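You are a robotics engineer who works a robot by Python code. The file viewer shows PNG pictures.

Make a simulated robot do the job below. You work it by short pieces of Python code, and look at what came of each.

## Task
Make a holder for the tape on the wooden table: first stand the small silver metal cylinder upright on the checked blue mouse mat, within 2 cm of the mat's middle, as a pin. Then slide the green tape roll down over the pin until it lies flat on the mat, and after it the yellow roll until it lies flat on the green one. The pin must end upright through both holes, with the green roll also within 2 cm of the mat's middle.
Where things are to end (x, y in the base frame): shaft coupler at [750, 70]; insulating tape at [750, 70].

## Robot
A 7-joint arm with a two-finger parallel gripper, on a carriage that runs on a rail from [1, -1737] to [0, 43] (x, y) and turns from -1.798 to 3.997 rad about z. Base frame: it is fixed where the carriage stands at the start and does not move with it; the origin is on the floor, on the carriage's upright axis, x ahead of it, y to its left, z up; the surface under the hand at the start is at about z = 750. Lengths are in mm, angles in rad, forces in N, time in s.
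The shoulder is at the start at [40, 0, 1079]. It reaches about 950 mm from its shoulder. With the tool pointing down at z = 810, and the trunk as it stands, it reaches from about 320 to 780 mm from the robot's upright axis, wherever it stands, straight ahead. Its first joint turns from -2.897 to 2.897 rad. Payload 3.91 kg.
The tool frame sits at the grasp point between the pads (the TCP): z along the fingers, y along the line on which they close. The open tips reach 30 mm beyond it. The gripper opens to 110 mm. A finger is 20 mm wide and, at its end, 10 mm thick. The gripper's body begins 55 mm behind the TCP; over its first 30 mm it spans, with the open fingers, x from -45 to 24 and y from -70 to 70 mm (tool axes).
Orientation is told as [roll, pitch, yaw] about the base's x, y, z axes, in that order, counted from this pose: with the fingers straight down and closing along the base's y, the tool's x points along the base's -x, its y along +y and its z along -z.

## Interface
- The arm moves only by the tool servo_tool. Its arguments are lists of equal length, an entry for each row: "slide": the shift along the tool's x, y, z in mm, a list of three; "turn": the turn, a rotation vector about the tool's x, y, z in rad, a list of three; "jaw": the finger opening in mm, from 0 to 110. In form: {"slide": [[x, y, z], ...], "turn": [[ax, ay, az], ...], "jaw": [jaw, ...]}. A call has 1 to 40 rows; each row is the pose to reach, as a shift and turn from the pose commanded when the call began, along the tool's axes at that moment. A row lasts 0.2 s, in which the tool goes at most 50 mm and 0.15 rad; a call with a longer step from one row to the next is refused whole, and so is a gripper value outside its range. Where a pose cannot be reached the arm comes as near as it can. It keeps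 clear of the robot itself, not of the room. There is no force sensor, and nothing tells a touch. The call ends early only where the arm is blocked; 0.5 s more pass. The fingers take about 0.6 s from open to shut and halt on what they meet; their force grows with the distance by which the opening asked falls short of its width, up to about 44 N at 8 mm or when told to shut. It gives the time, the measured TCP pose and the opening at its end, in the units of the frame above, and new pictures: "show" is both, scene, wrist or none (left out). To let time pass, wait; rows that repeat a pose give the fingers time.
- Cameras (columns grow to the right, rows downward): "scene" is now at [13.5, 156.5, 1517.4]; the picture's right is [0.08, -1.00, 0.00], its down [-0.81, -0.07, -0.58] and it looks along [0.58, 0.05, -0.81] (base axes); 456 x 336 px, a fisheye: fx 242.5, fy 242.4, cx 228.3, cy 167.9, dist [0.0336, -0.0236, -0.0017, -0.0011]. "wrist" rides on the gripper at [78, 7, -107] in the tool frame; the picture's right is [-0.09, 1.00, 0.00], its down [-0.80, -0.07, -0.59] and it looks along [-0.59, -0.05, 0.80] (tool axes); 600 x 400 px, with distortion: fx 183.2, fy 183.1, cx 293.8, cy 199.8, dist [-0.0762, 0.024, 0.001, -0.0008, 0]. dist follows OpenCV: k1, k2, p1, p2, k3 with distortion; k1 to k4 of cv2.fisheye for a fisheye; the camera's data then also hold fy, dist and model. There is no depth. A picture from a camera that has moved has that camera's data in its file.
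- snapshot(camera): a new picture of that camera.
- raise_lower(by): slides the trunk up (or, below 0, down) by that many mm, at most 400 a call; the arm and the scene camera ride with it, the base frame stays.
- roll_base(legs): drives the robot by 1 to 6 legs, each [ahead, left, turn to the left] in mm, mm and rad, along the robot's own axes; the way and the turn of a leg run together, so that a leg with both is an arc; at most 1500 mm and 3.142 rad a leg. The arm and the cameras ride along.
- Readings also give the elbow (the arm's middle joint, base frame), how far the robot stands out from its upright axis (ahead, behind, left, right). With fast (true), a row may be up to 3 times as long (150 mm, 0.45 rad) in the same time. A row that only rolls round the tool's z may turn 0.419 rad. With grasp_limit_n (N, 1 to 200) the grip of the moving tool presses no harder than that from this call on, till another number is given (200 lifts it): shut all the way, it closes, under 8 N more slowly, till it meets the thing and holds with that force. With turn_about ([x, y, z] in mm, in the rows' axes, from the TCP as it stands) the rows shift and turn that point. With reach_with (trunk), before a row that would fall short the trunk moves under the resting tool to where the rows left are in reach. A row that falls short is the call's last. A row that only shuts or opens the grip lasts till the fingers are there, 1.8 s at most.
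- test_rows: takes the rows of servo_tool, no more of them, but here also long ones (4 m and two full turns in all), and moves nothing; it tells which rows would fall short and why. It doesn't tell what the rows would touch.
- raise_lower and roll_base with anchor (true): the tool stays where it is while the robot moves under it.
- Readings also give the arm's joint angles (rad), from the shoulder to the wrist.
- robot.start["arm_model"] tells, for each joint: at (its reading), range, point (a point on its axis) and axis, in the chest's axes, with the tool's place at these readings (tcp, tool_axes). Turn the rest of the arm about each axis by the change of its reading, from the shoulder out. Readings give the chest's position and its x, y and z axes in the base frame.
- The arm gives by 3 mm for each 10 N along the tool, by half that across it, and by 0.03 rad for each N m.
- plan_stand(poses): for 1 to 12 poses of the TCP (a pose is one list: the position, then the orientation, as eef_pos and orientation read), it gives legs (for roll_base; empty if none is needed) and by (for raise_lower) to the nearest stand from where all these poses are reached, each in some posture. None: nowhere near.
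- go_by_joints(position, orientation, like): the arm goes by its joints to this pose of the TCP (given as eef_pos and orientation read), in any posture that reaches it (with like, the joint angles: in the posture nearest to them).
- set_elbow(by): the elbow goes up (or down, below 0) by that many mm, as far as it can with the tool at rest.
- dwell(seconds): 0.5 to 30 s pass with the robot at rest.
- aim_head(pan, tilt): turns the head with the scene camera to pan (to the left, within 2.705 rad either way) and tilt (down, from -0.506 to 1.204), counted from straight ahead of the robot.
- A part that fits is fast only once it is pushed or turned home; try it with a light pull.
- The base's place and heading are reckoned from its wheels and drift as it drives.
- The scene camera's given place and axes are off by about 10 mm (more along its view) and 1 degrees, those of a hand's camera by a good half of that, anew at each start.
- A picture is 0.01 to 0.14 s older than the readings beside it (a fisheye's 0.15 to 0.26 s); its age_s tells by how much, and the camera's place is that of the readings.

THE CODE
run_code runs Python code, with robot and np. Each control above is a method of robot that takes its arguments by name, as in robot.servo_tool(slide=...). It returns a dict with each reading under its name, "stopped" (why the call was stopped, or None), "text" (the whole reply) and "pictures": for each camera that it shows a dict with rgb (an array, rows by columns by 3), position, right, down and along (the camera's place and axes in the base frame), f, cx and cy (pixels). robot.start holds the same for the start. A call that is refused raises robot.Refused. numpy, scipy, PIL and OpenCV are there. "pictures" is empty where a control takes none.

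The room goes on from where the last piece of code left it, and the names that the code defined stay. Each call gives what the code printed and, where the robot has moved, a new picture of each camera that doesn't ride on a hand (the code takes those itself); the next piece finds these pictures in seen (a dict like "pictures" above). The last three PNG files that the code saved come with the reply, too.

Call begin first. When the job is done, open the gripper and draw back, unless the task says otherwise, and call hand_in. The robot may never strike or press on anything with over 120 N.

Request:
begin()

```text
The code runs in /workdir/runs/start0.
time_s: 0.0
eef_pos: [560.4, -172.6, 991.0]
orientation: [0.001, -0.001, -0.001]
opening: 110.2
joint angles: [0.291, 0.569, -0.038, 1.637, 0.026, 0.935, -0.34]
elbow: [264.0, -69.5, 1377.5]
trunk travel left (down, up): [-524.0, 66.0]
robot x, y, heading: [-0.3, -0.3, 0.001]
stands out: [616.0, 209.0, 253.0, 1947.0]
chest position: [-0.8, 0.4, 1078.2]
chest axes: [[1.0, 0.0, 0.0], [0.0, 1.0, 0.0], [0.0, 0.0, 1.0]]
head pan, tilt: [0.08, 0.951]
at 0 s; pictures: scene
```

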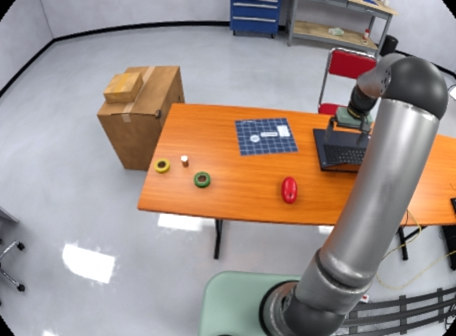

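```python
import numpy as np, cv2, json
from PIL import Image
print(robot.start.keys())
for k,v in robot.start.items():
    if k!='pictures': print(k, v)
r=robot.snapshot(camera='wrist')
print(r.keys())
p=r['pictures']['wrist']
print({k:v for k,v in p.items() if k!='rgb'})
Image.fromarray(p['rgb']).save('w.png')
s=robot.start['pictures']['scene']
print({k:v for k,v in s.items() if k!='rgb'})
Image.fromarray(s['rgb']).resize((456*3,336*3),Image.LANCZOS).save('s.png')
```

```text
dict_keys(['stopped', 'text', 'time_s', 'eef_pos', 'orientation', 'opening', 'joint angles', 'elbow', 'trunk travel left (down, up)', 'robot x, y, heading', 'stands out', 'chest position', 'chest axes', 'head pan, tilt', 'pictures', 'arm_model'])
stopped None
text time_s: 0.0
eef_pos: [560.4, -172.6, 991.0]
orientation: [0.001, -0.001, -0.001]
opening: 110.2
joint angles: [0.291, 0.569, -0.038, 1.637, 0.026, 0.935, -0.34]
elbow: [264.0, -69.5, 1377.5]
trunk travel left (down, up): [-524.0, 66.0]
robot x, y, heading: [-0.3, -0.3, 0.001]
stands out: [616.0, 209.0, 253.0, 1947.0]
chest position: [-0.8, 0.4, 1078.2]
chest axes: [[1.0, 0.0, 0.0], [0.0, 1.0, 0.0], [0.0, 0.0, 1.0]]
head pan, tilt: [0.08, 0.951]
time_s 0.0
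eef_pos [560.4, -172.6, 991.0]
orientation [0.001, -0.001, -0.001]
opening 110.2
joint angles [0.291, 0.569, -0.038, 1.637, 0.026, 0.935, -0.34]
elbow [264.0, -69.5, 1377.5]
trunk travel left (down, up) [-524.0, 66.0]
robot x, y, heading [-0.3, -0.3, 0.001]
stands out [616.0, 209.0, 253.0, 1947.0]
chest position [-0.8, 0.4, 1078.2]
chest axes [[1.0, 0.0, 0.0], [0.0, 1.0, 0.0], [0.0, 0.0, 1.0]]
head pan, tilt [0.08, 0.951]
arm_model {'at': [0.29199, 0.56898, -0.03892, 1.63764, 0.02618, 0.93532, -0.34034], 'range': [[-2.86234, 2.86234], [-1.46608, 2.05949], [-2.56563, 2.56563], [0.03491, 2.56563], [-2.86234, 2.86234], [-2.00713, 2.00713], [-3.00197, 3.00197]], 'point': [[40.0, 0.0, -160.0], [40.0, 0.0, 0.0], [98.8, -17.7, 96.0], [266.1, -69.5, 299.8], [375.0, -107.0, 261.8], [560.7, -172.8, 116.5], [560.7, -172.7, 46.5]], 'axis': [[0.0, 0.0, -1.0], [0.2879, 0.9577, 0.0], [0.516, -0.1551, 0.8424], [0.319, 0.9475, -0.021], [0.7587, -0.2686, -0.5935], [0.3338, 0.9426, 0.0002], [0.0002, 0.0001, -1.0]], 'slides': [False, False, False, False, False, False, False], 'tcp': [560.8, -172.7, -88.5], 'tool_axes': [[-1.0, 0.0, -0.0002], [0.0, 1.0, 0.0001], [0.0002, 0.0001, -1.0]]}
dict_keys(['stopped', 'text', 'taken', 'pictures'])
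{'position': array([ 484.2, -165.3, 1097.9]), 'right': array([ 8.790e-02,  9.961e-01, -9.000e-04]), 'down': array([ 0.8013, -0.0703,  0.5942]), 'along': array([ 0.5918, -0.0529, -0.8043]), 'f': 183.2, 'cx': 293.8, 'cy': 199.8, 'fy': 183.1, 'dist': array([-0.0762,  0.024 ,  0.001 , -0.0008,  0.    ]), 'model': 'radial', 'age_s': 0.03}
{'position': array([  13.5,  156.5, 1517.4]), 'right': array([ 0.08  , -0.9968,  0.    ]), 'down': array([-0.8118, -0.0652, -0.5803]), 'along': array([ 0.5784,  0.0464, -0.8144]), 'f': 242.5, 'cx': 228.3, 'cy': 167.9, 'fy': 242.4, 'dist': array([ 0.0336, -0.0236, -0.0017, -0.0011]), 'model': 'fisheye', 'age_s': 0.214}
at 0 s; pictures: w.png, s.png
```

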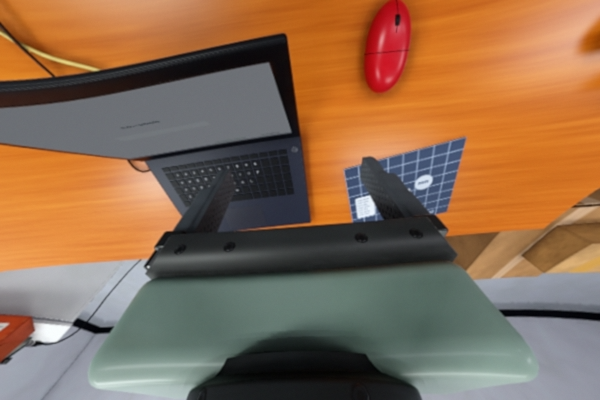

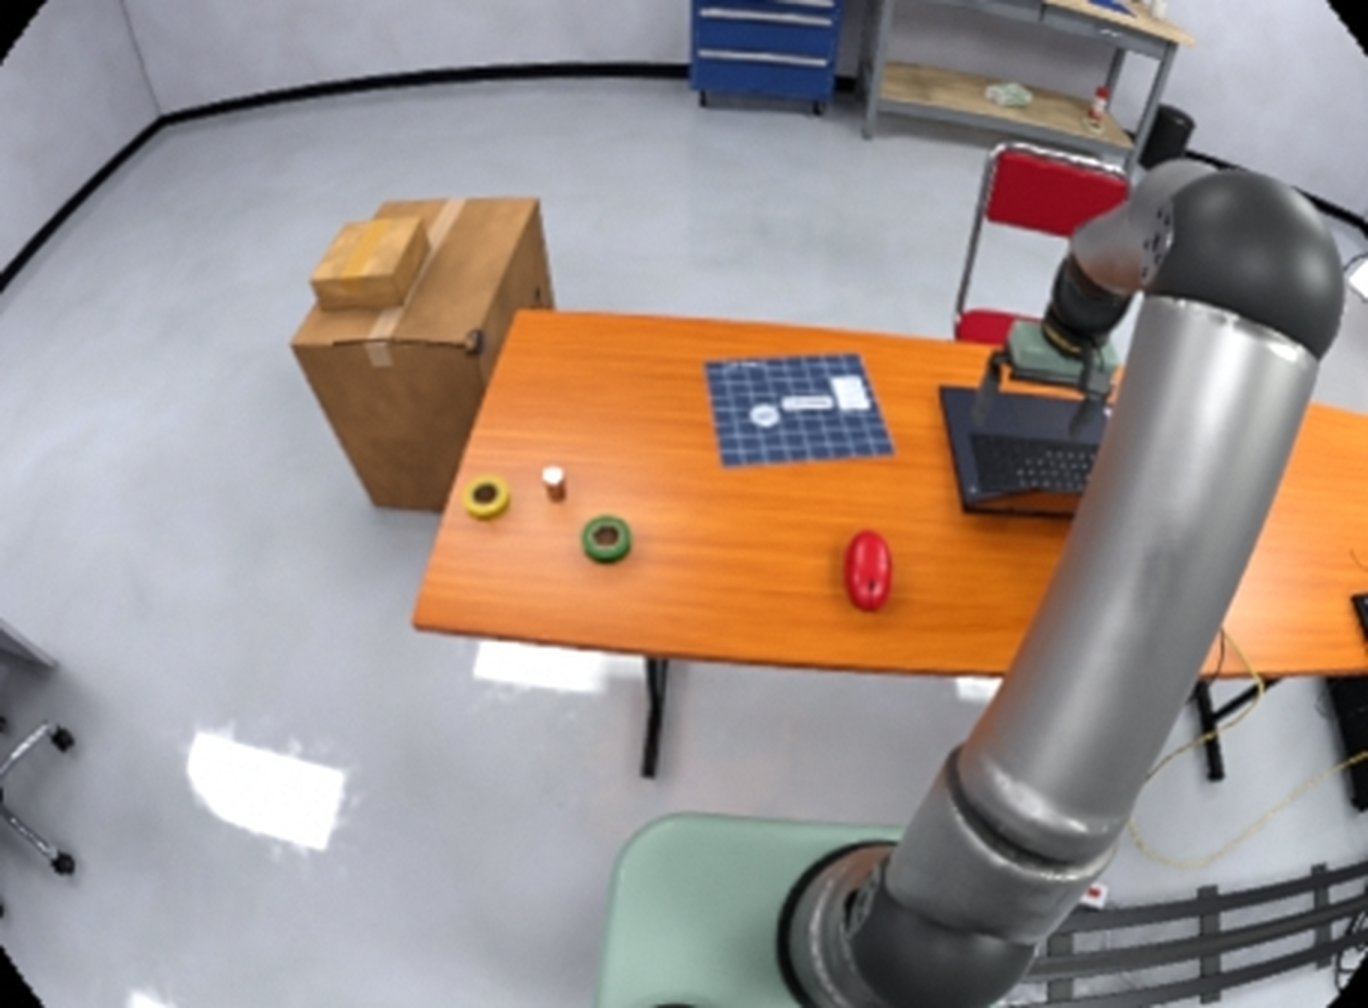

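```python
from scipy.spatial.transform import Rotation as Rot
R0=np.diag([-1.,1,-1])
def Rof(o): return Rot.from_euler('xyz',o).as_matrix()@R0
def oof(R): return Rot.from_matrix(R@R0.T).as_euler('xyz')
def Kof(p): return np.array([[p['f'],0,p['cx']],[0,p['fy'],p['cy']],[0,0,1.]])
def Rc(p): 
    M=np.array([p['right'],p['down'],p['along']]).T
    u,s,vt=np.linalg.svd(M); return u@vt
def rays(p,uv):
    uv=np.array(uv,float).reshape(-1,1,2)
    if p['model']=='fisheye': n=cv2.fisheye.undistortPoints(uv,Kof(p),np.array(p['dist'],float))
    else: n=cv2.undistortPointsIter(uv,Kof(p),np.array(p['dist'],float),None,None,(3,100,1e-9))
    n=n.reshape(-1,2); d=np.c_[n,np.ones(len(n))]@Rc(p).T
    return d/np.linalg.norm(d,axis=1)[:,None]
def onz(p,uv,z):
    d=rays(p,uv); o=np.array(p['position'],float)
    return o+d*((z-o[2])/d[:,2])[:,None]
def proj(p,P):
    P=np.array(P,float).reshape(-1,3); c=(P-np.array(p['position']))@Rc(p)
    if p['model']=='fisheye': uv,_=cv2.fisheye.projectPoints(c.reshape(-1,1,3),np.zeros(3),np.zeros(3),Kof(p),np.array(p['dist'],float))
    else: uv,_=cv2.projectPoints(c.reshape(-1,1,3),np.zeros(3),np.zeros(3),Kof(p),np.array(p['dist'],float))
    return uv.reshape(-1,2)
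np.set_printoptions(precision=2,suppress=True,linewidth=150)
for n,uv,z in [('yel',(486,494),768),('green',(607,536),768),('cyl top',(553,475),780),('cyl bot',(555,496),750),('m1',(705,362),750),('m2',(860,354),750),('m3',(894,455),750),('m4',(723,466),750),('mouse',(868,570),770),('tc1',(415,626),750),('tc2',(518,311),750),('lap',(940,386),765),('lap2',(962,510),900)]:
    print(n,onz(s,[(uv[0]/3-.33,uv[1]/3-.33)],z))
print(onz(p,[(345,169),(466,138),(447,213)],750))
```

```text
yel [[541.95 461.3  768.  ]]
green [[490.74 292.3  768.  ]]
cyl top [[570.56 373.97 780.  ]]
cyl bot [[558.75 373.5  750.  ]]
m1 [[827.61 192.56 750.  ]]
m2 [[871.25 -49.91 750.  ]]
m3 [[667.04 -83.37 750.  ]]
m4 [[626.42 155.48 750.  ]]
mouse [[465.21 -28.31 770.  ]]
tc1 [[352.09 513.27 750.  ]]
tc2 [[933.69 512.78 750.  ]]
lap [[ 798.84 -166.65  765.  ]]
lap2 [[ 468.91 -107.25  900.  ]]
[[668.84 -73.11 750.  ]
 [617.96 164.91 750.  ]
 [817.55 207.7  750.  ]]
at 0 s; pictures: none, as the robot has not moved
```

```python
state={'pos':np.array(robot.start['eef_pos'],float),'R':Rof(robot.start['orientation']),'jaw':110.,'last':robot.start}
log=[]
def upd(r):
    state['pos']=np.array(r['eef_pos'],float); state['R']=Rof(r['orientation']); state['last']=r
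def brief(r):
    print('t',r['time_s'],'pos',r['eef_pos'],'ori',r['orientation'],'open',r['opening'],'stopped',r['stopped'],'q',r['joint angles'])
def rows_to(pos=None,R=None,step=40,astep=0.12,jaw=None,hold=0):
    p0,Rr=state['pos'],state['R']
    pos=p0 if pos is None else np.array(pos,float); R=Rr if R is None else R
    d=Rr.T@(pos-p0); rv=Rot.from_matrix(Rr.T@R).as_rotvec()
    n=int(max(1,np.ceil(np.linalg.norm(d)/step),np.ceil(np.linalg.norm(rv)/astep)))
    j=state['jaw'] if jaw is None else jaw
    f=[(i+1)/n for i in range(n)]+[1]*hold
    return dict(slide=[(d*a).tolist() for a in f],turn=[(rv*a).tolist() for a in f],jaw=[float(j)]*len(f))
def move(pos=None,R=None,step=40,astep=0.12,jaw=None,hold=0,quiet=False,**kw):
    rw=rows_to(pos,R,step,astep,jaw,hold)
    r=robot.servo_tool(**rw,**kw)
    if jaw is not None: state['jaw']=jaw
    upd(r)
    if not quiet: brief(r)
    if r['stopped'] or 'short' in r['text']: print(r['text'])
    return r
def grip(j,n=3,**kw):
    r=robot.servo_tool(slide=[[0,0,0]]*n,turn=[[0,0,0]]*n,jaw=[float(j)]*n,**kw); state['jaw']=j; upd(r); brief(r); return r
shots={}
def snap(name,cam='wrist',scale=2,save=True):
    p=robot.snapshot(camera=cam)['pictures'][cam]
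    p['tcp']=state['pos'].copy(); p['Rt']=state['R'].copy()
    shots[name]=p
    if save:
        im=Image.fromarray(p['rgb']); im.resize((im.width*scale,im.height*scale),Image.BICUBIC).save(name+'.png')
    return p
def crop(p,c,h=40,scale=10,name='c.png',marks=None,w=None):
    w=w or h
    x0,y0=int(round(c[0]))-w,int(round(c[1]))-h
    im=Image.fromarray(p['rgb']).crop((x0,y0,x0+2*w,y0+2*h)).resize((2*w*scale,2*h*scale),Image.BICUBIC)
    a=np.array(im)
    if marks is not None:
        for m in np.array(marks).reshape(-1,2):
            cv2.circle(a,(int(round((m[0]-x0+.5)*scale)),int(round((m[1]-y0+.5)*scale))),1,(255,0,255),-1)
    if name: Image.fromarray(a).save(name)
    print('crop origin',x0,y0,'scale',scale)
    return a
def Rd(yaw=0,pitch=0,roll=0): return Rof([roll,pitch,yaw])
move([560,-172,1030])
move([660,60,1000],Rd())
p=snap('mat1')
```

```text
t 0.7 pos [561.2, -173.4, 1030.9] ori [0.001, -0.001, -0.001] open 110.2 stopped None q [0.293, 0.518, -0.04, 1.595, 0.024, 1.026, -0.34]
t 2.6 pos [661.0, 60.8, 997.7] ori [-0.001, -0.001, -0.002] open 110.2 stopped None q [-0.096, 0.747, 0.002, 1.292, -0.003, 1.105, 0.099]
at 3 s; pictures: scene, mat1.png
```

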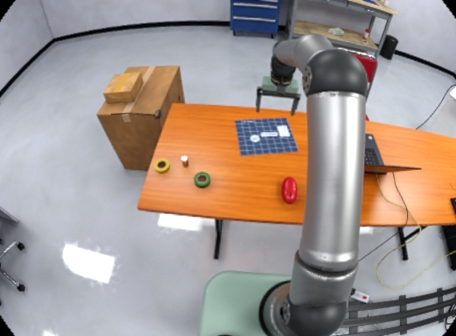

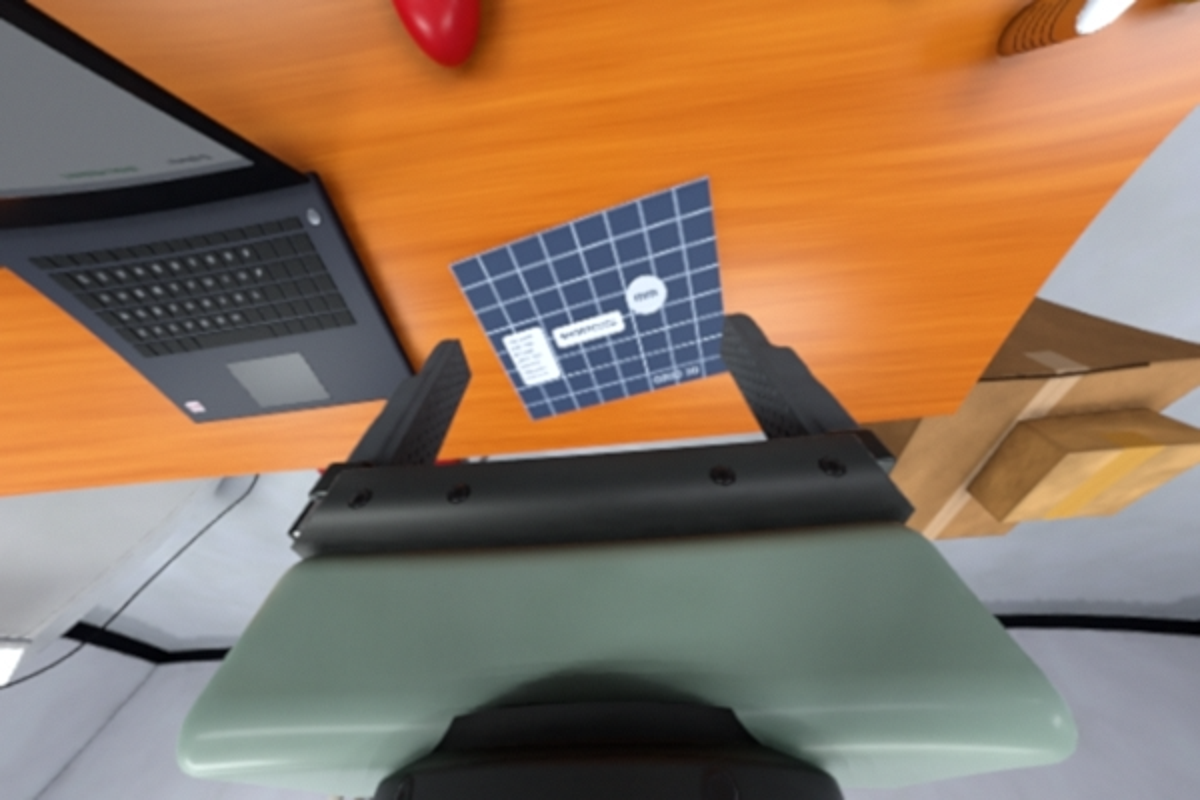

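```python
move([730,70,880],Rd()); snap('mat2')
move([720,100,890],Rd(yaw=-0.9)); snap('mat3')
move([720,70,890],Rd(yaw=0.9)); snap('mat4')
```

```text
t 3.8 pos [727.1, 69.9, 881.3] ori [0.001, 0.001, -0.001] open 110.2 stopped None q [-0.099, 1.096, 0.003, 0.955, -0.003, 1.093, 0.103]
t 5.8 pos [721.4, 102.2, 889.1] ori [0.001, -0.001, -0.898] open 110.2 stopped None q [-0.227, 1.079, -0.173, 0.981, 0.173, 1.093, 0.962]
t 9.2 pos [718.9, 66.9, 888.4] ori [0.0, -0.002, 0.903] open 110.2 stopped None q [-0.009, 1.058, 0.187, 1.026, -0.183, 1.072, -0.712]
at 9 s; pictures: scene, mat2.png, mat3.png, mat4.png
```

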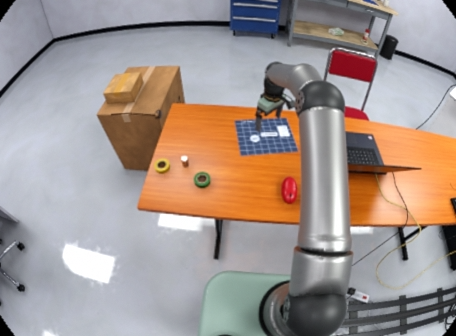

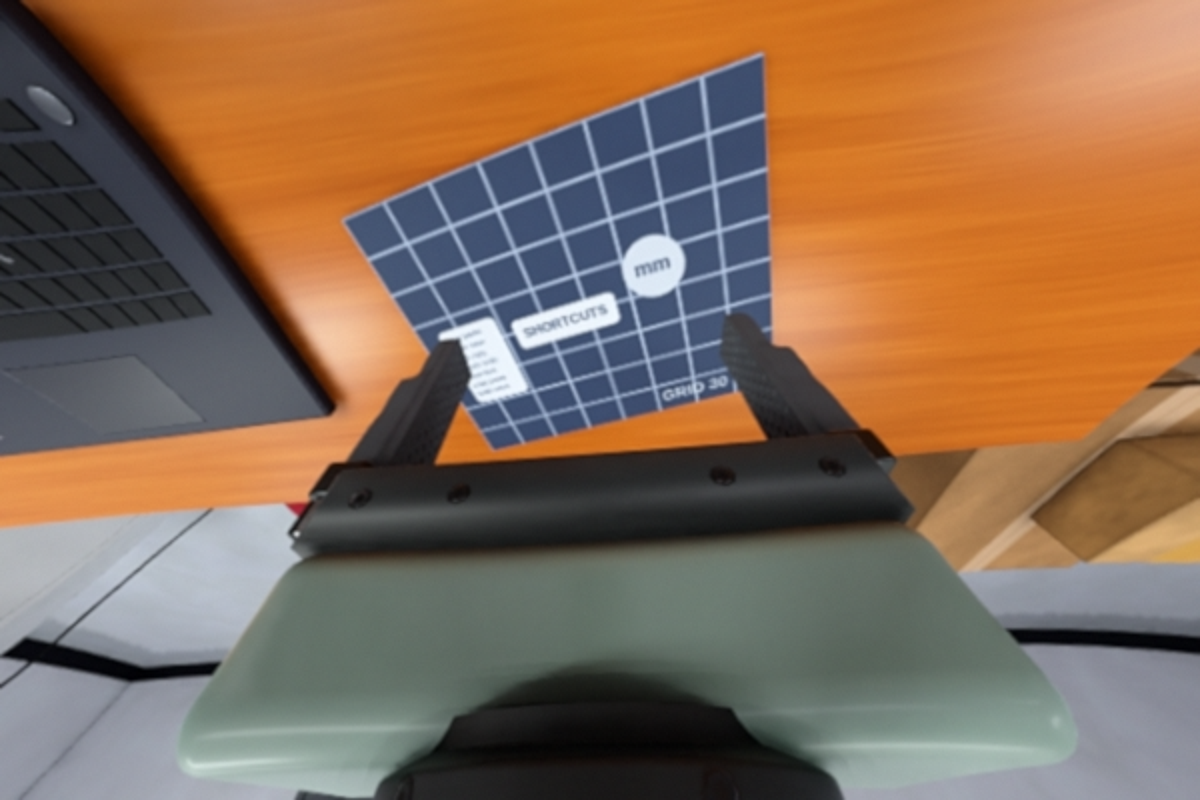

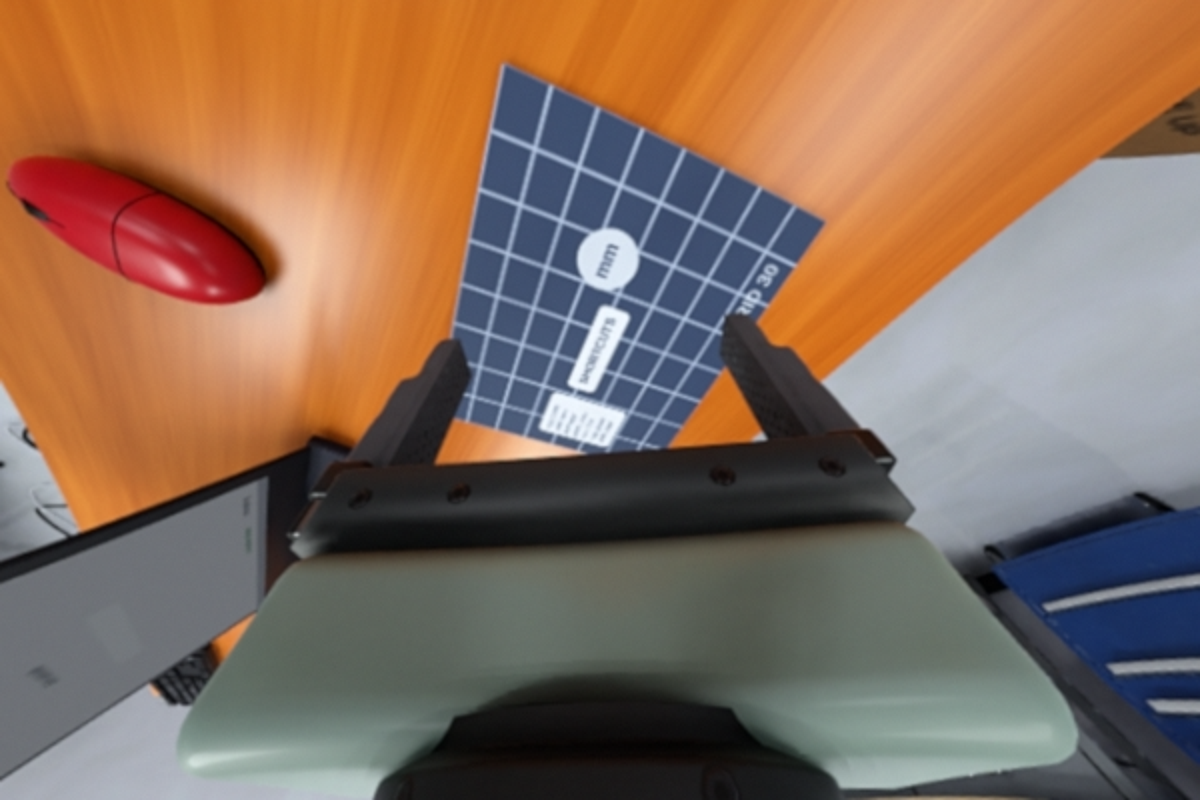

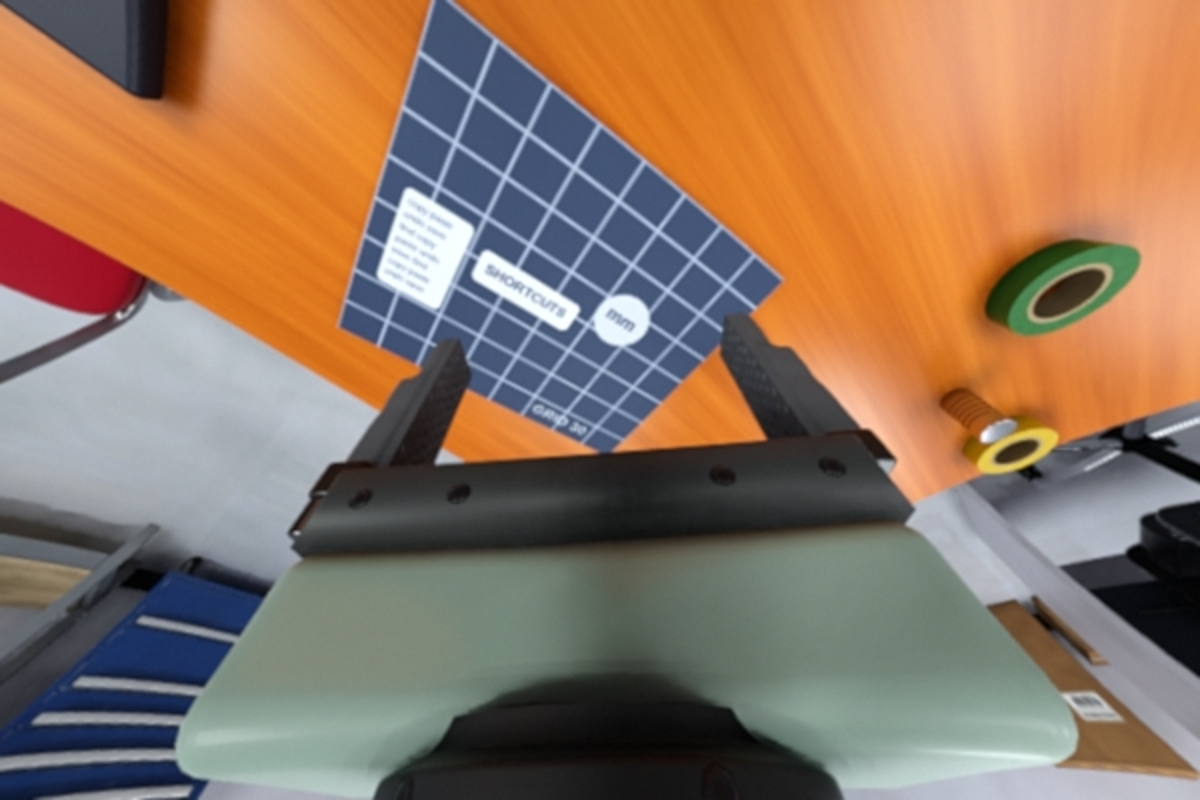

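```python
def ortho(p,z,c,half=150,res=0.5,ang=0):
    n=int(2*half/res); a=(np.arange(n)-n/2+.5)*res
    U,V=np.meshgrid(a,a)  # col -> -y , row -> -x
    ex=np.array([np.cos(ang),np.sin(ang)]); ey=np.array([-np.sin(ang),np.cos(ang)])
    XY=np.array(c[:2])-V[...,None]*ex-U[...,None]*ey
    P=np.concatenate([XY,np.full(U.shape+(1,),z)],-1).reshape(-1,3)
    uv=proj(p,P).reshape(n,n,2).astype(np.float32)
    return cv2.remap(p['rgb'],uv[...,0],uv[...,1],cv2.INTER_CUBIC)
ims=[ortho(shots[k],752,(750,60),170) for k in ['mat1','mat2','mat3','mat4']]
Image.fromarray(np.vstack([np.hstack(ims[:2]),np.hstack(ims[2:])])).save('o.png')
for k in ['mat1','mat2','mat3','mat4']:
    p=shots[k]; print(k,p['Rt'].T@(p['position']-p['tcp']), (p['Rt'].T@Rc(p)).T.ravel().round(4))
```

```text
mat1 [  77.51    7.24 -108.38] [-0.09  1.    0.   -0.8  -0.07 -0.59 -0.59 -0.05  0.8 ]
mat2 [  75.22    8.03 -108.42] [-0.09  1.    0.   -0.8  -0.07 -0.6  -0.59 -0.05  0.8 ]
mat3 [  76.98    5.91 -106.27] [-0.09  1.   -0.   -0.8  -0.07 -0.59 -0.59 -0.05  0.8 ]
mat4 [  76.62    7.16 -106.65] [-0.09  1.   -0.   -0.8  -0.07 -0.59 -0.59 -0.05  0.8 ]
at 9 s; pictures: o.png
```

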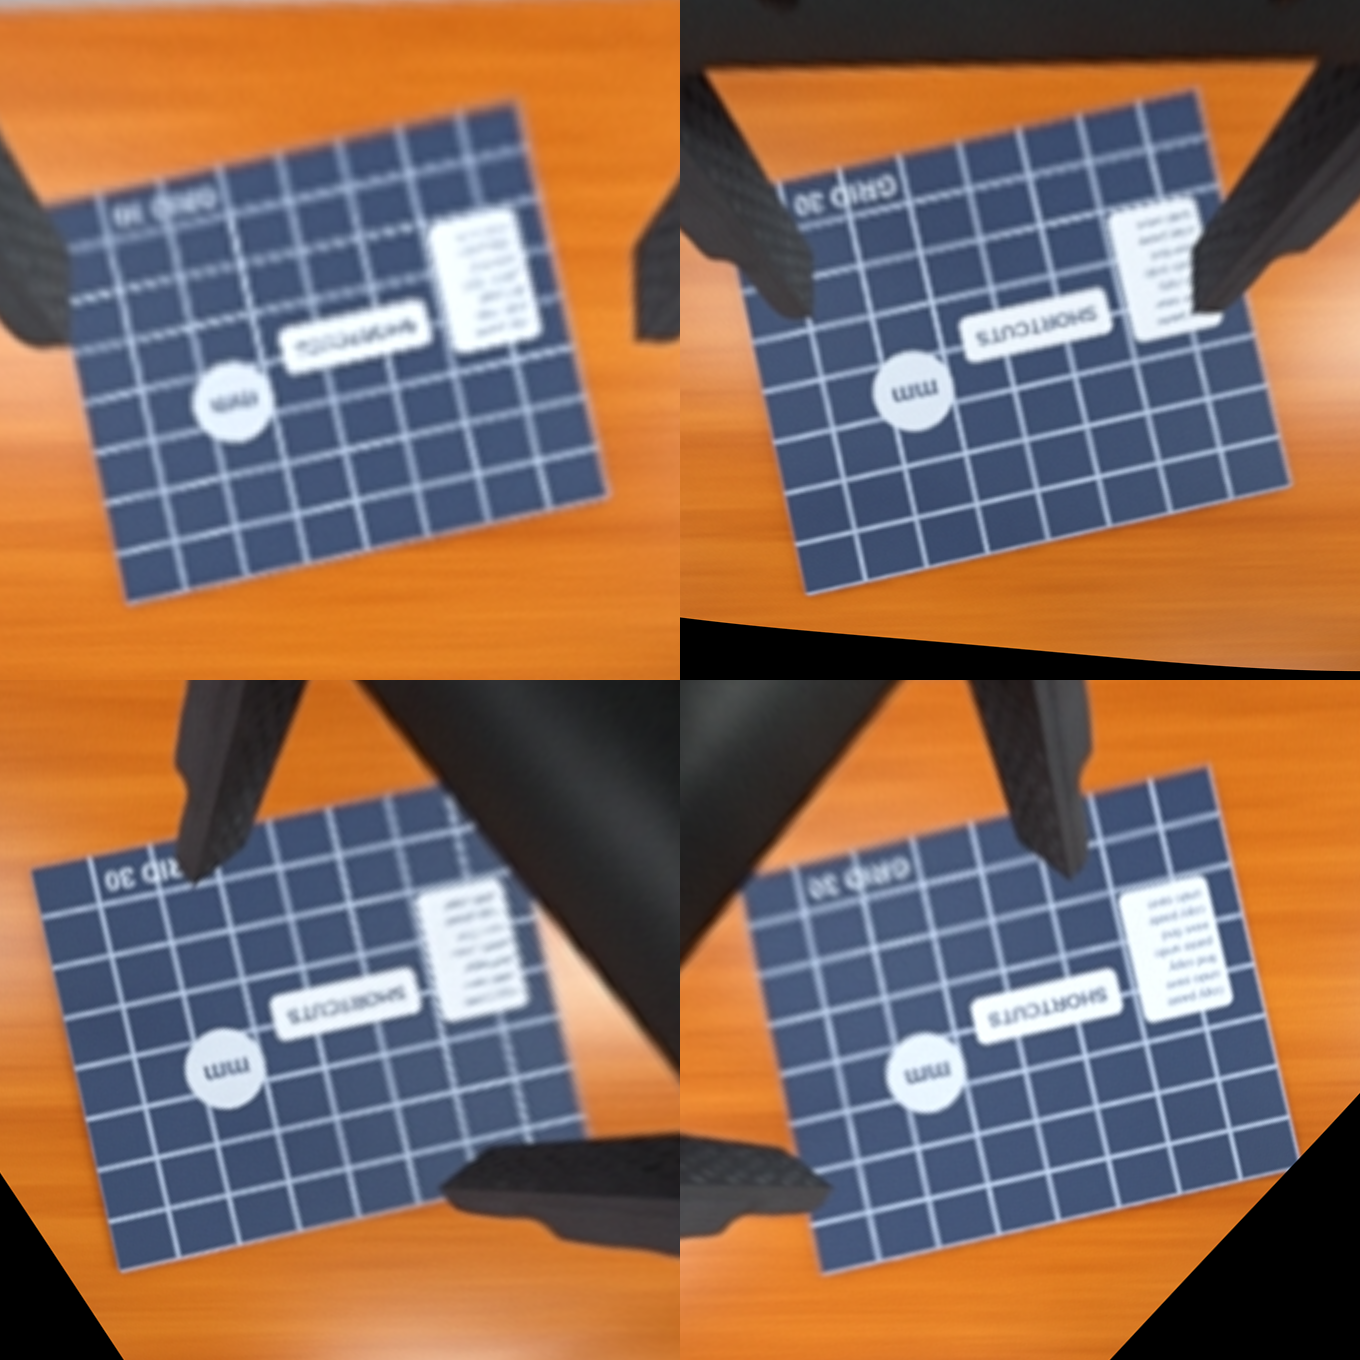

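```python
r=robot.dwell(seconds=0.5); upd(r); brief(r)
p=snap('tmp',save=False); print(p['Rt'].T@(p['position']-p['tcp']),p['position'],shots['mat4']['position'])
from scipy.optimize import least_squares
from scipy import ndimage as ndi
# corners in ortho px : A(near-left), B(near-right), C(far-right)
corn={'mat1':[(127,604),(610,496),(518,99)],'mat2':[(126,595),(611,485),(518,89)],'mat3':[(121,591),(604,482),(513,80)],'mat4':[(142,594),(621,484),(531,86)]}
def o2w(px,c=(750,60),half=170,res=.5):
    px=np.array(px,float).reshape(-1,2); n=2*half/res
    return np.c_[c[0]-(px[:,1]-n/2+.5)*res, c[1]-(px[:,0]-n/2+.5)*res]
def crossings(p,A,B,C,z,dbg=None):
    eu=(B-A)/8; ev=(C-B)/8; out=[]
    g=p['rgb'].astype(np.float32)
    a=np.arange(-10,10.01,0.25); U,V=np.meshgrid(a,a)
    uh=eu/np.linalg.norm(eu); vh=ev/np.linalg.norm(ev)
    for i in range(1,8):
        for j in range(1,8):
            c=A+i*eu+j*ev; ok=True
            for it in range(2):
                XY=c+U[...,None]*uh+V[...,None]*vh
                uv=proj(p,np.c_[XY.reshape(-1,2),np.full(U.size,z)]).reshape(U.shape+(2,)).astype(np.float32)
                if uv.min()<1 or uv[...,0].max()>598: ok=False;break
                im=cv2.remap(g,uv[...,0],uv[...,1],cv2.INTER_CUBIC)
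                if (im[...,2]-im[...,0]).min()<8 or im[...,2].min()<70: ok=False;break
                L=im.mean(2)
                q=[L[:20,:20],L[:20,-20:],L[-20:,:20],L[-20:,-20:]]
                if max(x.max() for x in q)>L.min()+0.45*(L.max()-L.min()): ok=False;break
                d=[]
                for prof in (L.mean(0),L.mean(1)):
                    w=prof-prof.min(); w=np.clip(w-0.35*w.max(),0,None); d.append((w*a).sum()/w.sum())
                c=c+d[0]*uh+d[1]*vh
            if ok: out.append((i,j,*proj(p,[[c[0],c[1],z]])[0]))
    return np.array(out)
obs={}
for k in corn:
    A,B,C=o2w(corn[k]); obs[k]=crossings(shots[k],A,B,C,752); print(k,len(obs[k]))
def corr(p,x):
    q=dict(p); M=Rc(p); q['position']=np.array(p['position'])+M@x[:3]; M2=M@Rot.from_rotvec(x[3:6]).as_matrix()
    q['right'],q['down'],q['along']=M2.T; return q
def gridP(m,ij):
    c,s_=np.cos(m[3]),np.sin(m[3]); a=(ij[:,1]-4)*m[5]; b=-(ij[:,0]-4)*m[4]
    return np.c_[m[0]+c*a-s_*b,m[1]+s_*a+c*b,np.full(len(a),m[2])]
def res(x):
    r=[(proj(corr(shots[k],x),gridP(x[6:],o[:,:2]))-o[:,2:]).ravel() for k,o in obs.items()]
    return np.concatenate(r+[x[:3]/6*0.3,x[3:6]/0.01*0.3])
sol=least_squares(res,np.r_[np.zeros(6),750,70,752,0.22,31,26],loss='soft_l1',f_scale=0.3,x_scale='jac')
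X=sol.x; print(X.round(4).tolist(), np.sqrt(np.mean(sol.fun**2)))
for k,o in obs.items():
    e=proj(corr(shots[k],X),gridP(X[6:],o[:,:2]))-o[:,2:]; print(k,e.mean(0),e.std(0))
print(np.sqrt(np.diag(np.linalg.inv(sol.jac.T@sol.jac)))*0.3)
```

```text
t 9.7 pos [719.0, 66.9, 888.3] ori [0.001, -0.003, 0.9] open 110.2 stopped None q [-0.009, 1.058, 0.187, 1.025, -0.183, 1.072, -0.71]
[  76.51    7.31 -106.72] [665.6  11.2 994.8] [665.7  11.  994.9]
mat1 30
mat2 28
mat3 25
mat4 28
[-0.086, -9.734, 5.9693, -0.0307, 0.0029, -0.0192, 755.9136, 67.1154, 736.7293, 0.2391, 31.8182, 26.6828] 0.3715130474111957
mat1 [-0.19  0.01] [0.18 0.14]
mat2 [-0.09 -0.7 ] [0.21 0.26]
mat3 [0.3  0.13] [0.18 0.12]
mat4 [0.06 0.32] [0.22 0.28]
[ 0.35  6.71  9.02  0.    0.    0.    0.18  0.14 11.35  0.    0.15  0.13]
at 10 s; pictures: scene
```

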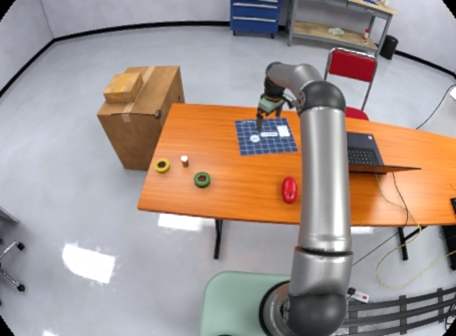

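```python
def settle(t=0.6,quiet=False):
    r=robot.dwell(seconds=t); upd(r)
    if not quiet: brief(r)
    return r
def go(pos=None,R=None,**kw):
    r=move(pos,R,quiet=True,**kw); a=r['eef_pos']; r=settle(); return r
views={'c1':([700,70,870],Rd(0.0,0.0)),'c2':([760,70,880],Rd(0,-0.5)),'c3':([680,70,870],Rd(0,0.3)),
'c4':([720,130,880],Rd(0,0,-0.45)),'c5':([720,30,880],Rd(0,0,0.35)),'c6':([720,100,880],Rd(-1.2,0)),'c7':([740,80,850],Rd(-0.4,-0.3)),'c8':([700,80,940],Rd(0.5,-0.3))}
for k,(P,R) in views.items():
    go(P,R); p=snap(k,save=False); print(k,p['Rt'].T@(p['position']-p['tcp']),Rot.from_matrix(p['Rt'].T@Rc(p)).as_rotvec().round(4).tolist())
ims=[shots[k]['rgb'] for k in views]
Image.fromarray(np.vstack([np.hstack(ims[0:3]),np.hstack(ims[3:6]),np.hstack(ims[6:8]+[ims[0]*0])])).save('o.png')
```

```text
t 12.3 pos [700.8, 70.1, 872.2] ori [-0.005, 0.004, -0.001] open 110.2 stopped None q [-0.11, 1.025, -0.005, 1.131, 0.0, 0.991, 0.108]
c1 [  77.84    8.69 -107.23] [-0.4822, -0.5249, 1.5929]
t 14.3 pos [758.5, 71.9, 879.5] ori [0.006, -0.503, -0.003] open 110.2 stopped None q [-0.15, 0.944, -0.059, 1.354, -0.03, 0.346, 0.155]
c2 [  77.17    7.68 -107.02] [-0.4807, -0.525, 1.5971]
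t 16.7 pos [679.5, 70.6, 869.4] ori [0.0, 0.301, -0.001] open 110.2 stopped None q [-0.094, 1.169, 0.016, 0.86, 0.017, 1.41, 0.098]
c3 [  77.61    7.86 -107.31] [-0.4839, -0.525, 1.5931]
t 18.7 pos [722.1, 129.8, 882.3] ori [-0.451, 0.0, 0.008] open 110.2 stopped None q [-0.384, 1.227, -0.211, 0.757, -0.239, 1.307, 0.372]
c4 [  77.48    7.36 -106.67] [-0.4802, -0.5252, 1.5991]
t 21.1 pos [720.7, 30.3, 879.0] ori [0.349, 0.001, -0.001] open 110.2 stopped None q [0.161, 1.091, 0.215, 1.026, 0.182, 1.063, -0.147]
c5 [  77.67    7.87 -107.83] [-0.4811, -0.5246, 1.5975]
t 24.5 pos [718.0, 100.6, 880.0] ori [0.004, -0.002, -1.2] open 110.2 stopped None q [-0.258, 1.084, -0.241, 1.009, 0.243, 1.07, 1.229]
c6 [  76.93    6.49 -105.43] [-0.4808, -0.528, 1.5992]
t 27.0 pos [739.8, 77.8, 848.6] ori [-0.002, -0.296, -0.402] open 110.2 stopped None q [-0.253, 1.049, -0.176, 1.197, -0.017, 0.654, 0.599]
c7 [  77.75    7.87 -106.63] [-0.482, -0.526, 1.5978]
t 29.7 pos [700.4, 81.5, 941.5] ori [-0.003, -0.296, 0.501] open 110.2 stopped None q [0.082, 0.806, 0.269, 1.414, -0.124, 0.665, -0.335]
c8 [  77.68    6.89 -106.61] [-0.4835, -0.529, 1.5951]
at 30 s; pictures: scene, o.png
```

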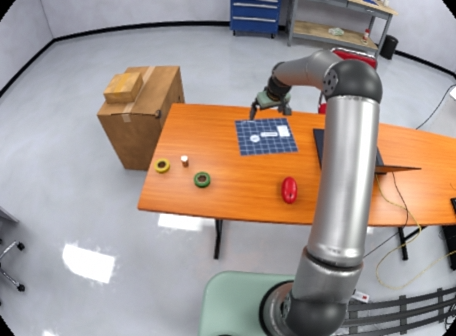

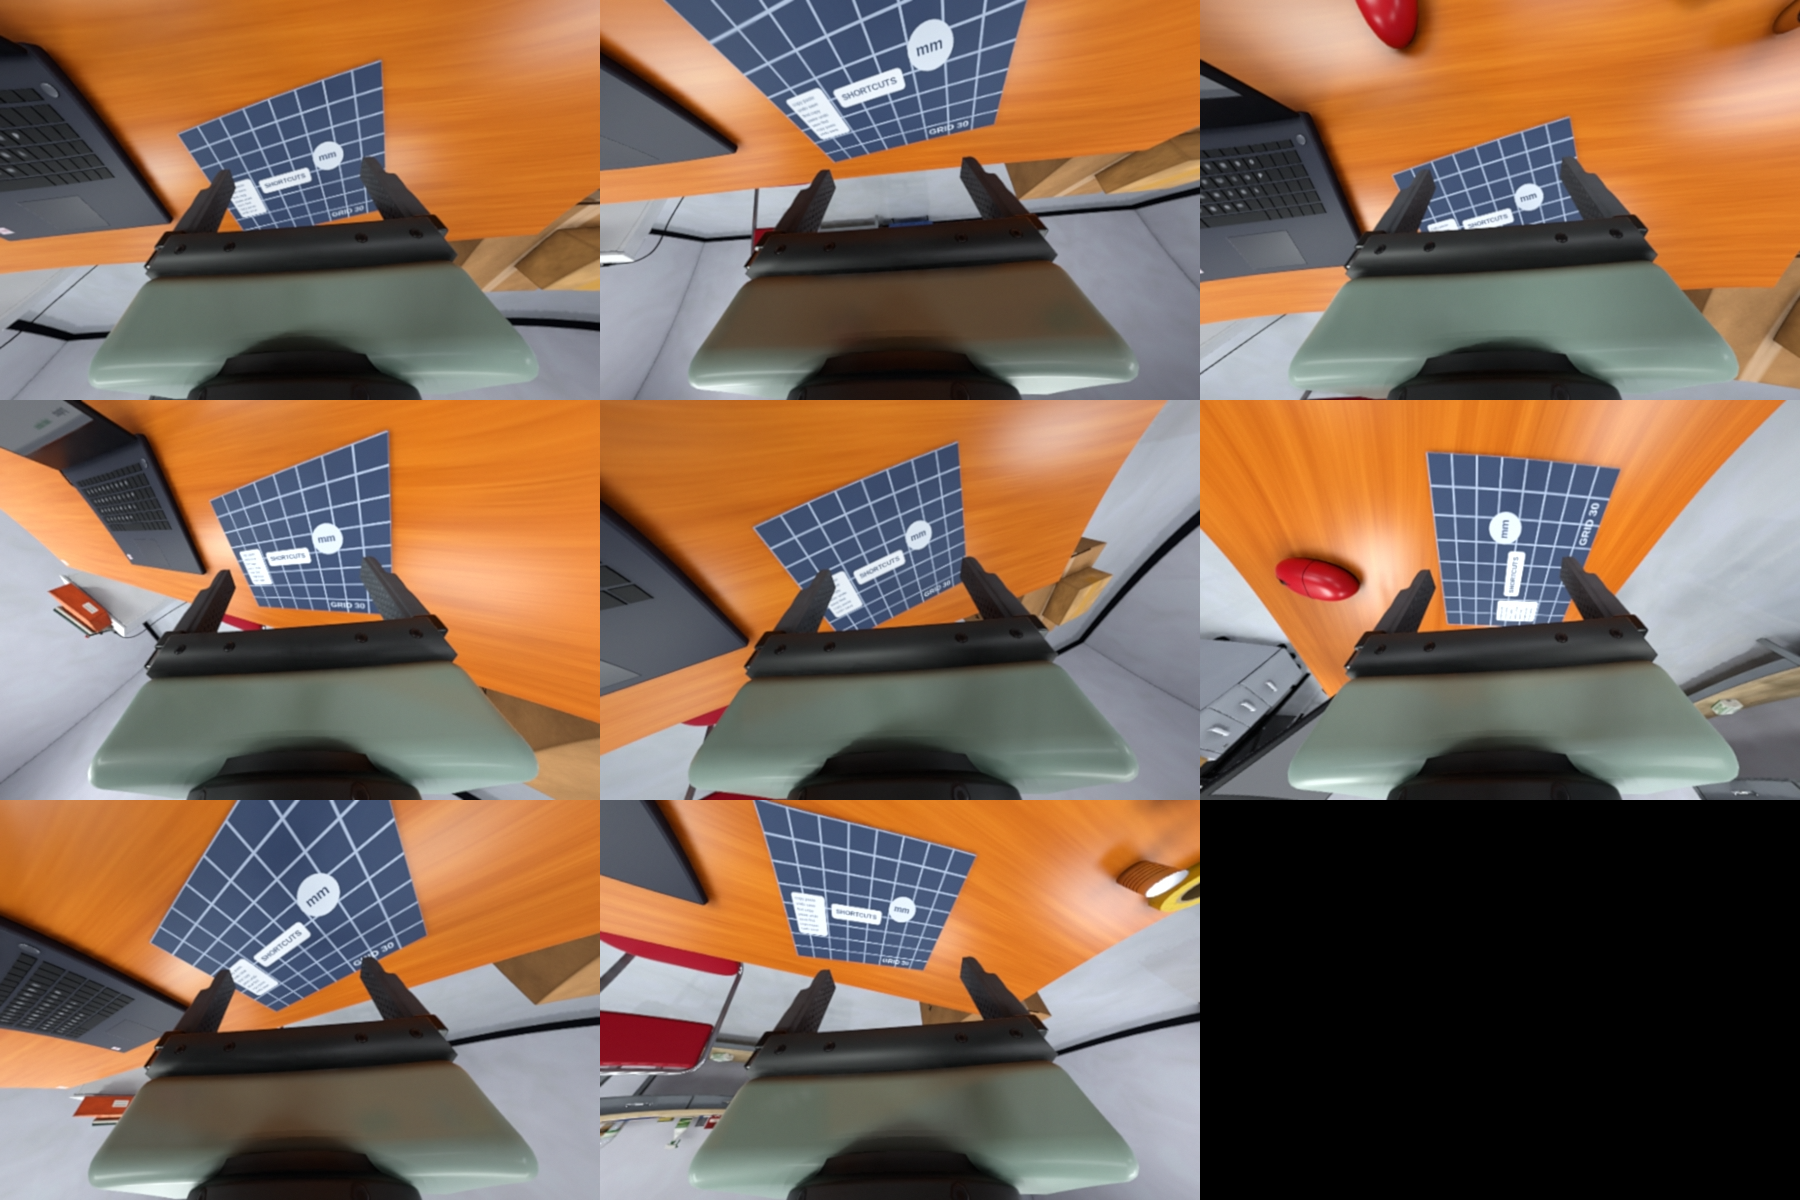

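```python
for k in views:
    q=corr(shots[k],X)
    A,B,C=gridP(X[6:],np.array([[0,0],[8,0],[8,8.]]))[:,:2]
    obs[k]=crossings(q,A,B,C,X[8]); print(k,len(obs[k]))
sol=least_squares(res,X,loss='soft_l1',f_scale=0.3,x_scale='jac')
X=sol.x; print(X.round(4).tolist(), np.sqrt(np.mean(sol.fun**2)))
for k in obs:
    q=corr(shots[k],X)
    A,B,C=gridP(X[6:],np.array([[0,0],[8,0],[8,8.]]))[:,:2]
    obs[k]=crossings(q,A,B,C,X[8])
sol=least_squares(res,X,loss='soft_l1',f_scale=0.3,x_scale='jac')
X=sol.x; print(X.round(4).tolist(), np.sqrt(np.mean(sol.fun**2)))
for k,o in obs.items():
    e=proj(corr(shots[k],X),gridP(X[6:],o[:,:2]))-o[:,2:]; print(k,len(o),e.mean(0),e.std(0))
print(np.sqrt(np.diag(np.linalg.inv(sol.jac.T@sol.jac)))*0.3)
```

```text
c1 27
c2 0
c3 0
c4 0
c5 0
c6 30
c7 19
c8 0
Traceback (most recent call last):
  File "code8", line 6, in <module>
    sol=least_squares(res,X,loss='soft_l1',f_scale=0.3,x_scale='jac')
  File "code6", line 44, in res
    r=[(proj(corr(shots[k],x),gridP(x[6:],o[:,:2]))-o[:,2:]).ravel() for k,o in obs.items()]
                                          ~^^^^^^
IndexError: too many indices for array: array is 1-dimensional, but 2 were indexed
at 30 s; pictures: none, as the robot has not moved
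```

```python
ref=ortho(shots['mat2'],752,(750,60),170,res=1)
ims=[ortho(shots[k],752,(750,60),170,res=1) for k in views]
Image.fromarray(np.vstack([np.hstack(ims[0:4]),np.hstack(ims[4:8])])).save('o.png')
```

```text
at 30 s; pictures: o.png
```

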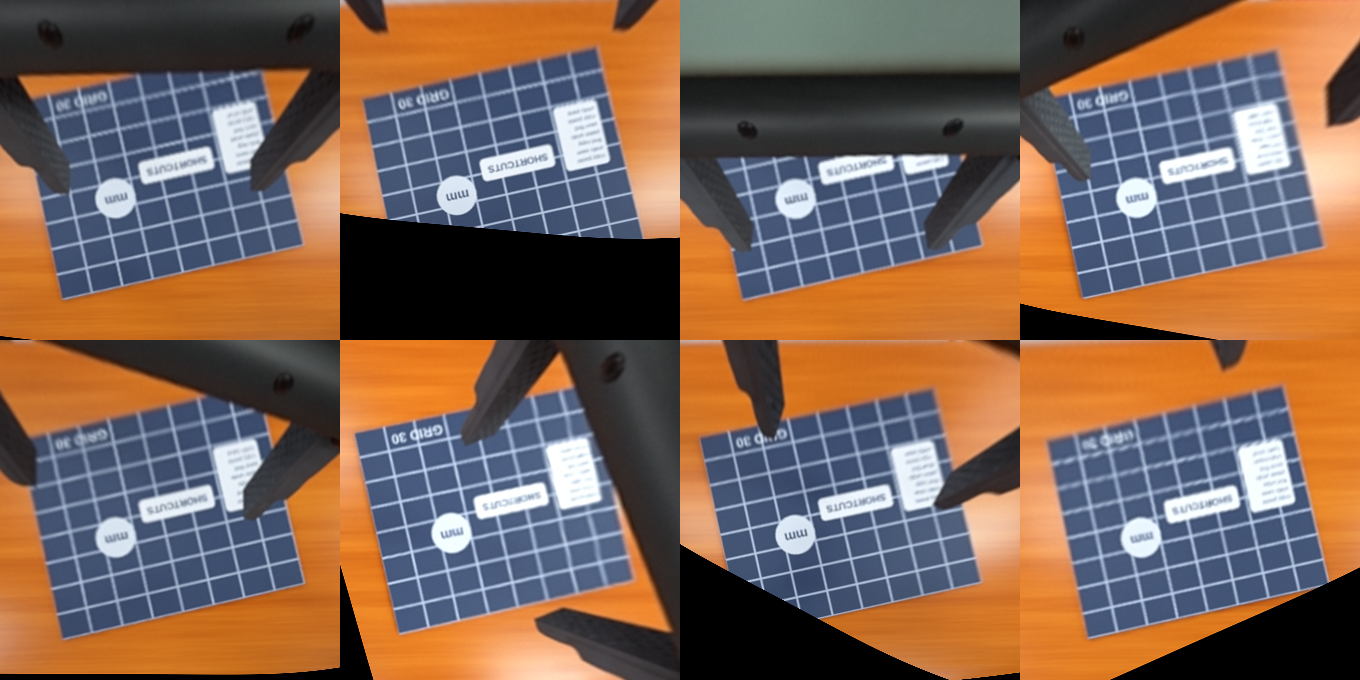

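```python
mm={'c1':(115,198),'c2':(116,195),'c3':(115,199),'c4':(116,198),'c5':(115,197),'c6':(111,193),'c7':(115,195),'c8':(120,198)}
A0,B0,C0=o2w(corn['mat2']); m0=o2w([(233,391)])[0]
for k in views:
    d=o2w([mm[k]],res=1)[0]-m0
    obs[k]=crossings(shots[k],A0+d,B0+d,C0+d,752); print(k,len(obs[k]))
obs={k:o for k,o in obs.items() if len(o)>3}
sol=least_squares(res,np.r_[np.zeros(6),750,70,752,0.22,31,26],loss='soft_l1',f_scale=0.3,x_scale='jac')
X=sol.x; print(X.round(4).tolist(), np.sqrt(np.mean(sol.fun**2)))
for k,o in obs.items():
    e=proj(corr(shots[k],X),gridP(X[6:],o[:,:2]))-o[:,2:]; print(k,len(o),e.mean(0),e.std(0))
print(np.sqrt(np.diag(np.linalg.inv(sol.jac.T@sol.jac)))*0.3)
```

```text
c1 26
c2 19
c3 12
c4 28
c5 29
c6 25
c7 27
c8 26
[-1.9504, 0.6464, -2.6569, -0.0236, 0.0012, 0.0121, 755.0171, 67.1572, 752.468, 0.2114, 31.3476, 26.3307] 0.4471064127486841
mat1 30 [-0.18 -0.09] [0.1  0.07]
mat2 28 [ 0.02 -1.35] [0.08 0.12]
mat3 25 [ 0.42 -0.24] [0.07 0.13]
mat4 28 [0.39 0.4 ] [0.07 0.06]
c1 26 [-0.61  0.21] [0.22 0.21]
c2 19 [-0.71  0.18] [0.28 0.1 ]
c3 12 [-0.21  0.11] [0.08 0.06]
c4 28 [-0.25  0.22] [0.17 0.16]
c5 29 [-0.29 -0.18] [0.17 0.11]
c6 25 [0.45 0.28] [0.16 0.18]
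c7 27 [ 0.11 -0.22] [0.13 0.17]
c8 26 [0.49 0.  ] [0.1  0.06]
[0.22 0.23 0.18 0.   0.   0.   0.09 0.09 0.2  0.   0.04 0.03]
at 30 s; pictures: none, as the robot has not moved
```

```python
keys=list(obs)
def res2(y):
    x=y[:12]; out=[]
    for i,k in enumerate(keys):
        d=y[12+6*i:18+6*i]; o=obs[k]
        q=corr(corr(shots[k],x),d)
        out.append(((proj(q,gridP(x[6:],o[:,:2]))-o[:,2:])/0.1).ravel())
        out.append(np.r_[d[:3]/0.6,d[3:]/0.002])
    out.append(np.r_[x[:3]/6,x[3:6]/0.012])
    return np.concatenate(out)
sol2=least_squares(res2,np.r_[X,np.zeros(6*len(keys))],x_scale='jac')
X2=sol2.x[:12]; print(X2.round(4).tolist(),np.sqrt(np.mean(sol2.fun**2)))
print((np.sqrt(np.diag(np.linalg.inv(sol2.jac.T@sol2.jac)))[:12]).round(4).tolist())
Ts=[];Rs=[]
for i,k in enumerate(keys):
    d=sol2.x[12+6*i:18+6*i]; p=shots[k]; q=corr(corr(p,X2),d)
    t=p['Rt'].T@(q['position']-p['tcp']); rr=Rot.from_matrix(p['Rt'].T@Rc(q)); Ts.append(t); Rs.append(rr)
    print(k,d[:3],d[3:]*1000,'| vs eef',t,rr.as_rotvec()*1000)
Tm=np.mean(Ts,0); Rm=Rot.concatenate(Rs).mean().as_matrix(); print(Tm,np.std(Ts,0))
def toolcam(p):
    q=dict(p); q['position']=Tm; q['right'],q['down'],q['along']=Rm.T; return q
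p=shots['c2']; tc=toolcam(p)
pts=[[x,y,z] for x in (-10,10) for y in (-55,55) for z in (30,0)]+[[0,0,0],[0,0,30]]
print(proj(tc,pts))
crop(p,(300,190),h=50,w=110,scale=6,marks=proj(tc,pts));
```

```text
[-2.078, 0.4989, -3.021, -0.024, 0.0019, 0.0108, 755.0513, 67.1352, 752.295, 0.2124, 31.4149, 26.3866] 0.6971626665859016
[0.4356, 0.5557, 0.8292, 0.0007, 0.0017, 0.0018, 0.3852, 0.3773, 0.8909, 0.0023, 0.1144, 0.0966]
mat1 [-0.2  -0.08 -0.07] [ 0.05 -0.31 -1.04] | vs eef [  79.2     5.1  -111.12] [-502.97 -542.84 1600.79]
mat2 [-0.05 -1.24  0.24] [2.11 0.23 0.48] | vs eef [  77.62    6.13 -110.2 ] [-502.89 -542.22 1600.65]
mat3 [ 0.43 -0.25 -0.42] [-0.46  1.04 -1.38] | vs eef [  78.96    4.43 -109.18] [-505.6  -543.13 1601.16]
mat4 [ 0.47  0.35 -0.3 ] [-1.28  0.23  0.93] | vs eef [  78.06    5.66 -109.84] [-505.79 -542.35 1602.45]
c1 [-0.48 -0.04  1.11] [-0.33 -1.73  1.36] | vs eef [  78.8     6.21 -109.05] [-504.68 -542.65 1599.69]
c2 [-0.65  0.54 -0.4 ] [-0.49 -0.17  0.94] | vs eef [  78.62    5.06 -110.39] [-504.35 -541.83 1602.99]
c3 [-0.12  0.2  -0.16] [ 0.22 -1.16  1.16] | vs eef [  79.13    5.77 -110.28] [-506.37 -541.9  1599.68]
c4 [-0.21  0.21  0.59] [ 0.01  0.12 -0.52] | vs eef [  78.55    5.16 -109.06] [-503.17 -541.71 1603.54]
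c5 [-0.27 -0.28  0.75] [ 0.51 -0.45 -0.87] | vs eef [  79.03    5.64 -109.79] [-503.1  -541.12 1601.96]
c6 [ 0.37  0.59 -0.96] [-0.79  1.   -0.98] | vs eef [  78.6     4.92 -109.27] [-504.93 -544.56 1602.78]
c7 [ 0.17  0.08 -0.28] [ 0.37  0.48 -0.67] | vs eef [  79.42    6.1  -109.63] [-504.89 -541.96 1602.03]
c8 [ 0.51 -0.07 -0.13] [-0.6   0.77  0.88] | vs eef [  79.34    5.46 -109.4 ] [-507.95 -545.25 1600.53]
[  78.78    5.47 -109.77] [0.51 0.52 0.61]
[[236.5  187.72]
 [227.51 208.94]
 [357.13 177.52]
 [368.12 197.81]
 [230.01 168.54]
 [218.96 188.21]
 [359.73 156.89]
 [372.36 175.18]
 [295.41 193.01]
 [294.89 172.86]]
crop origin 190 140 scale 6
at 30 s; pictures: c.png
```

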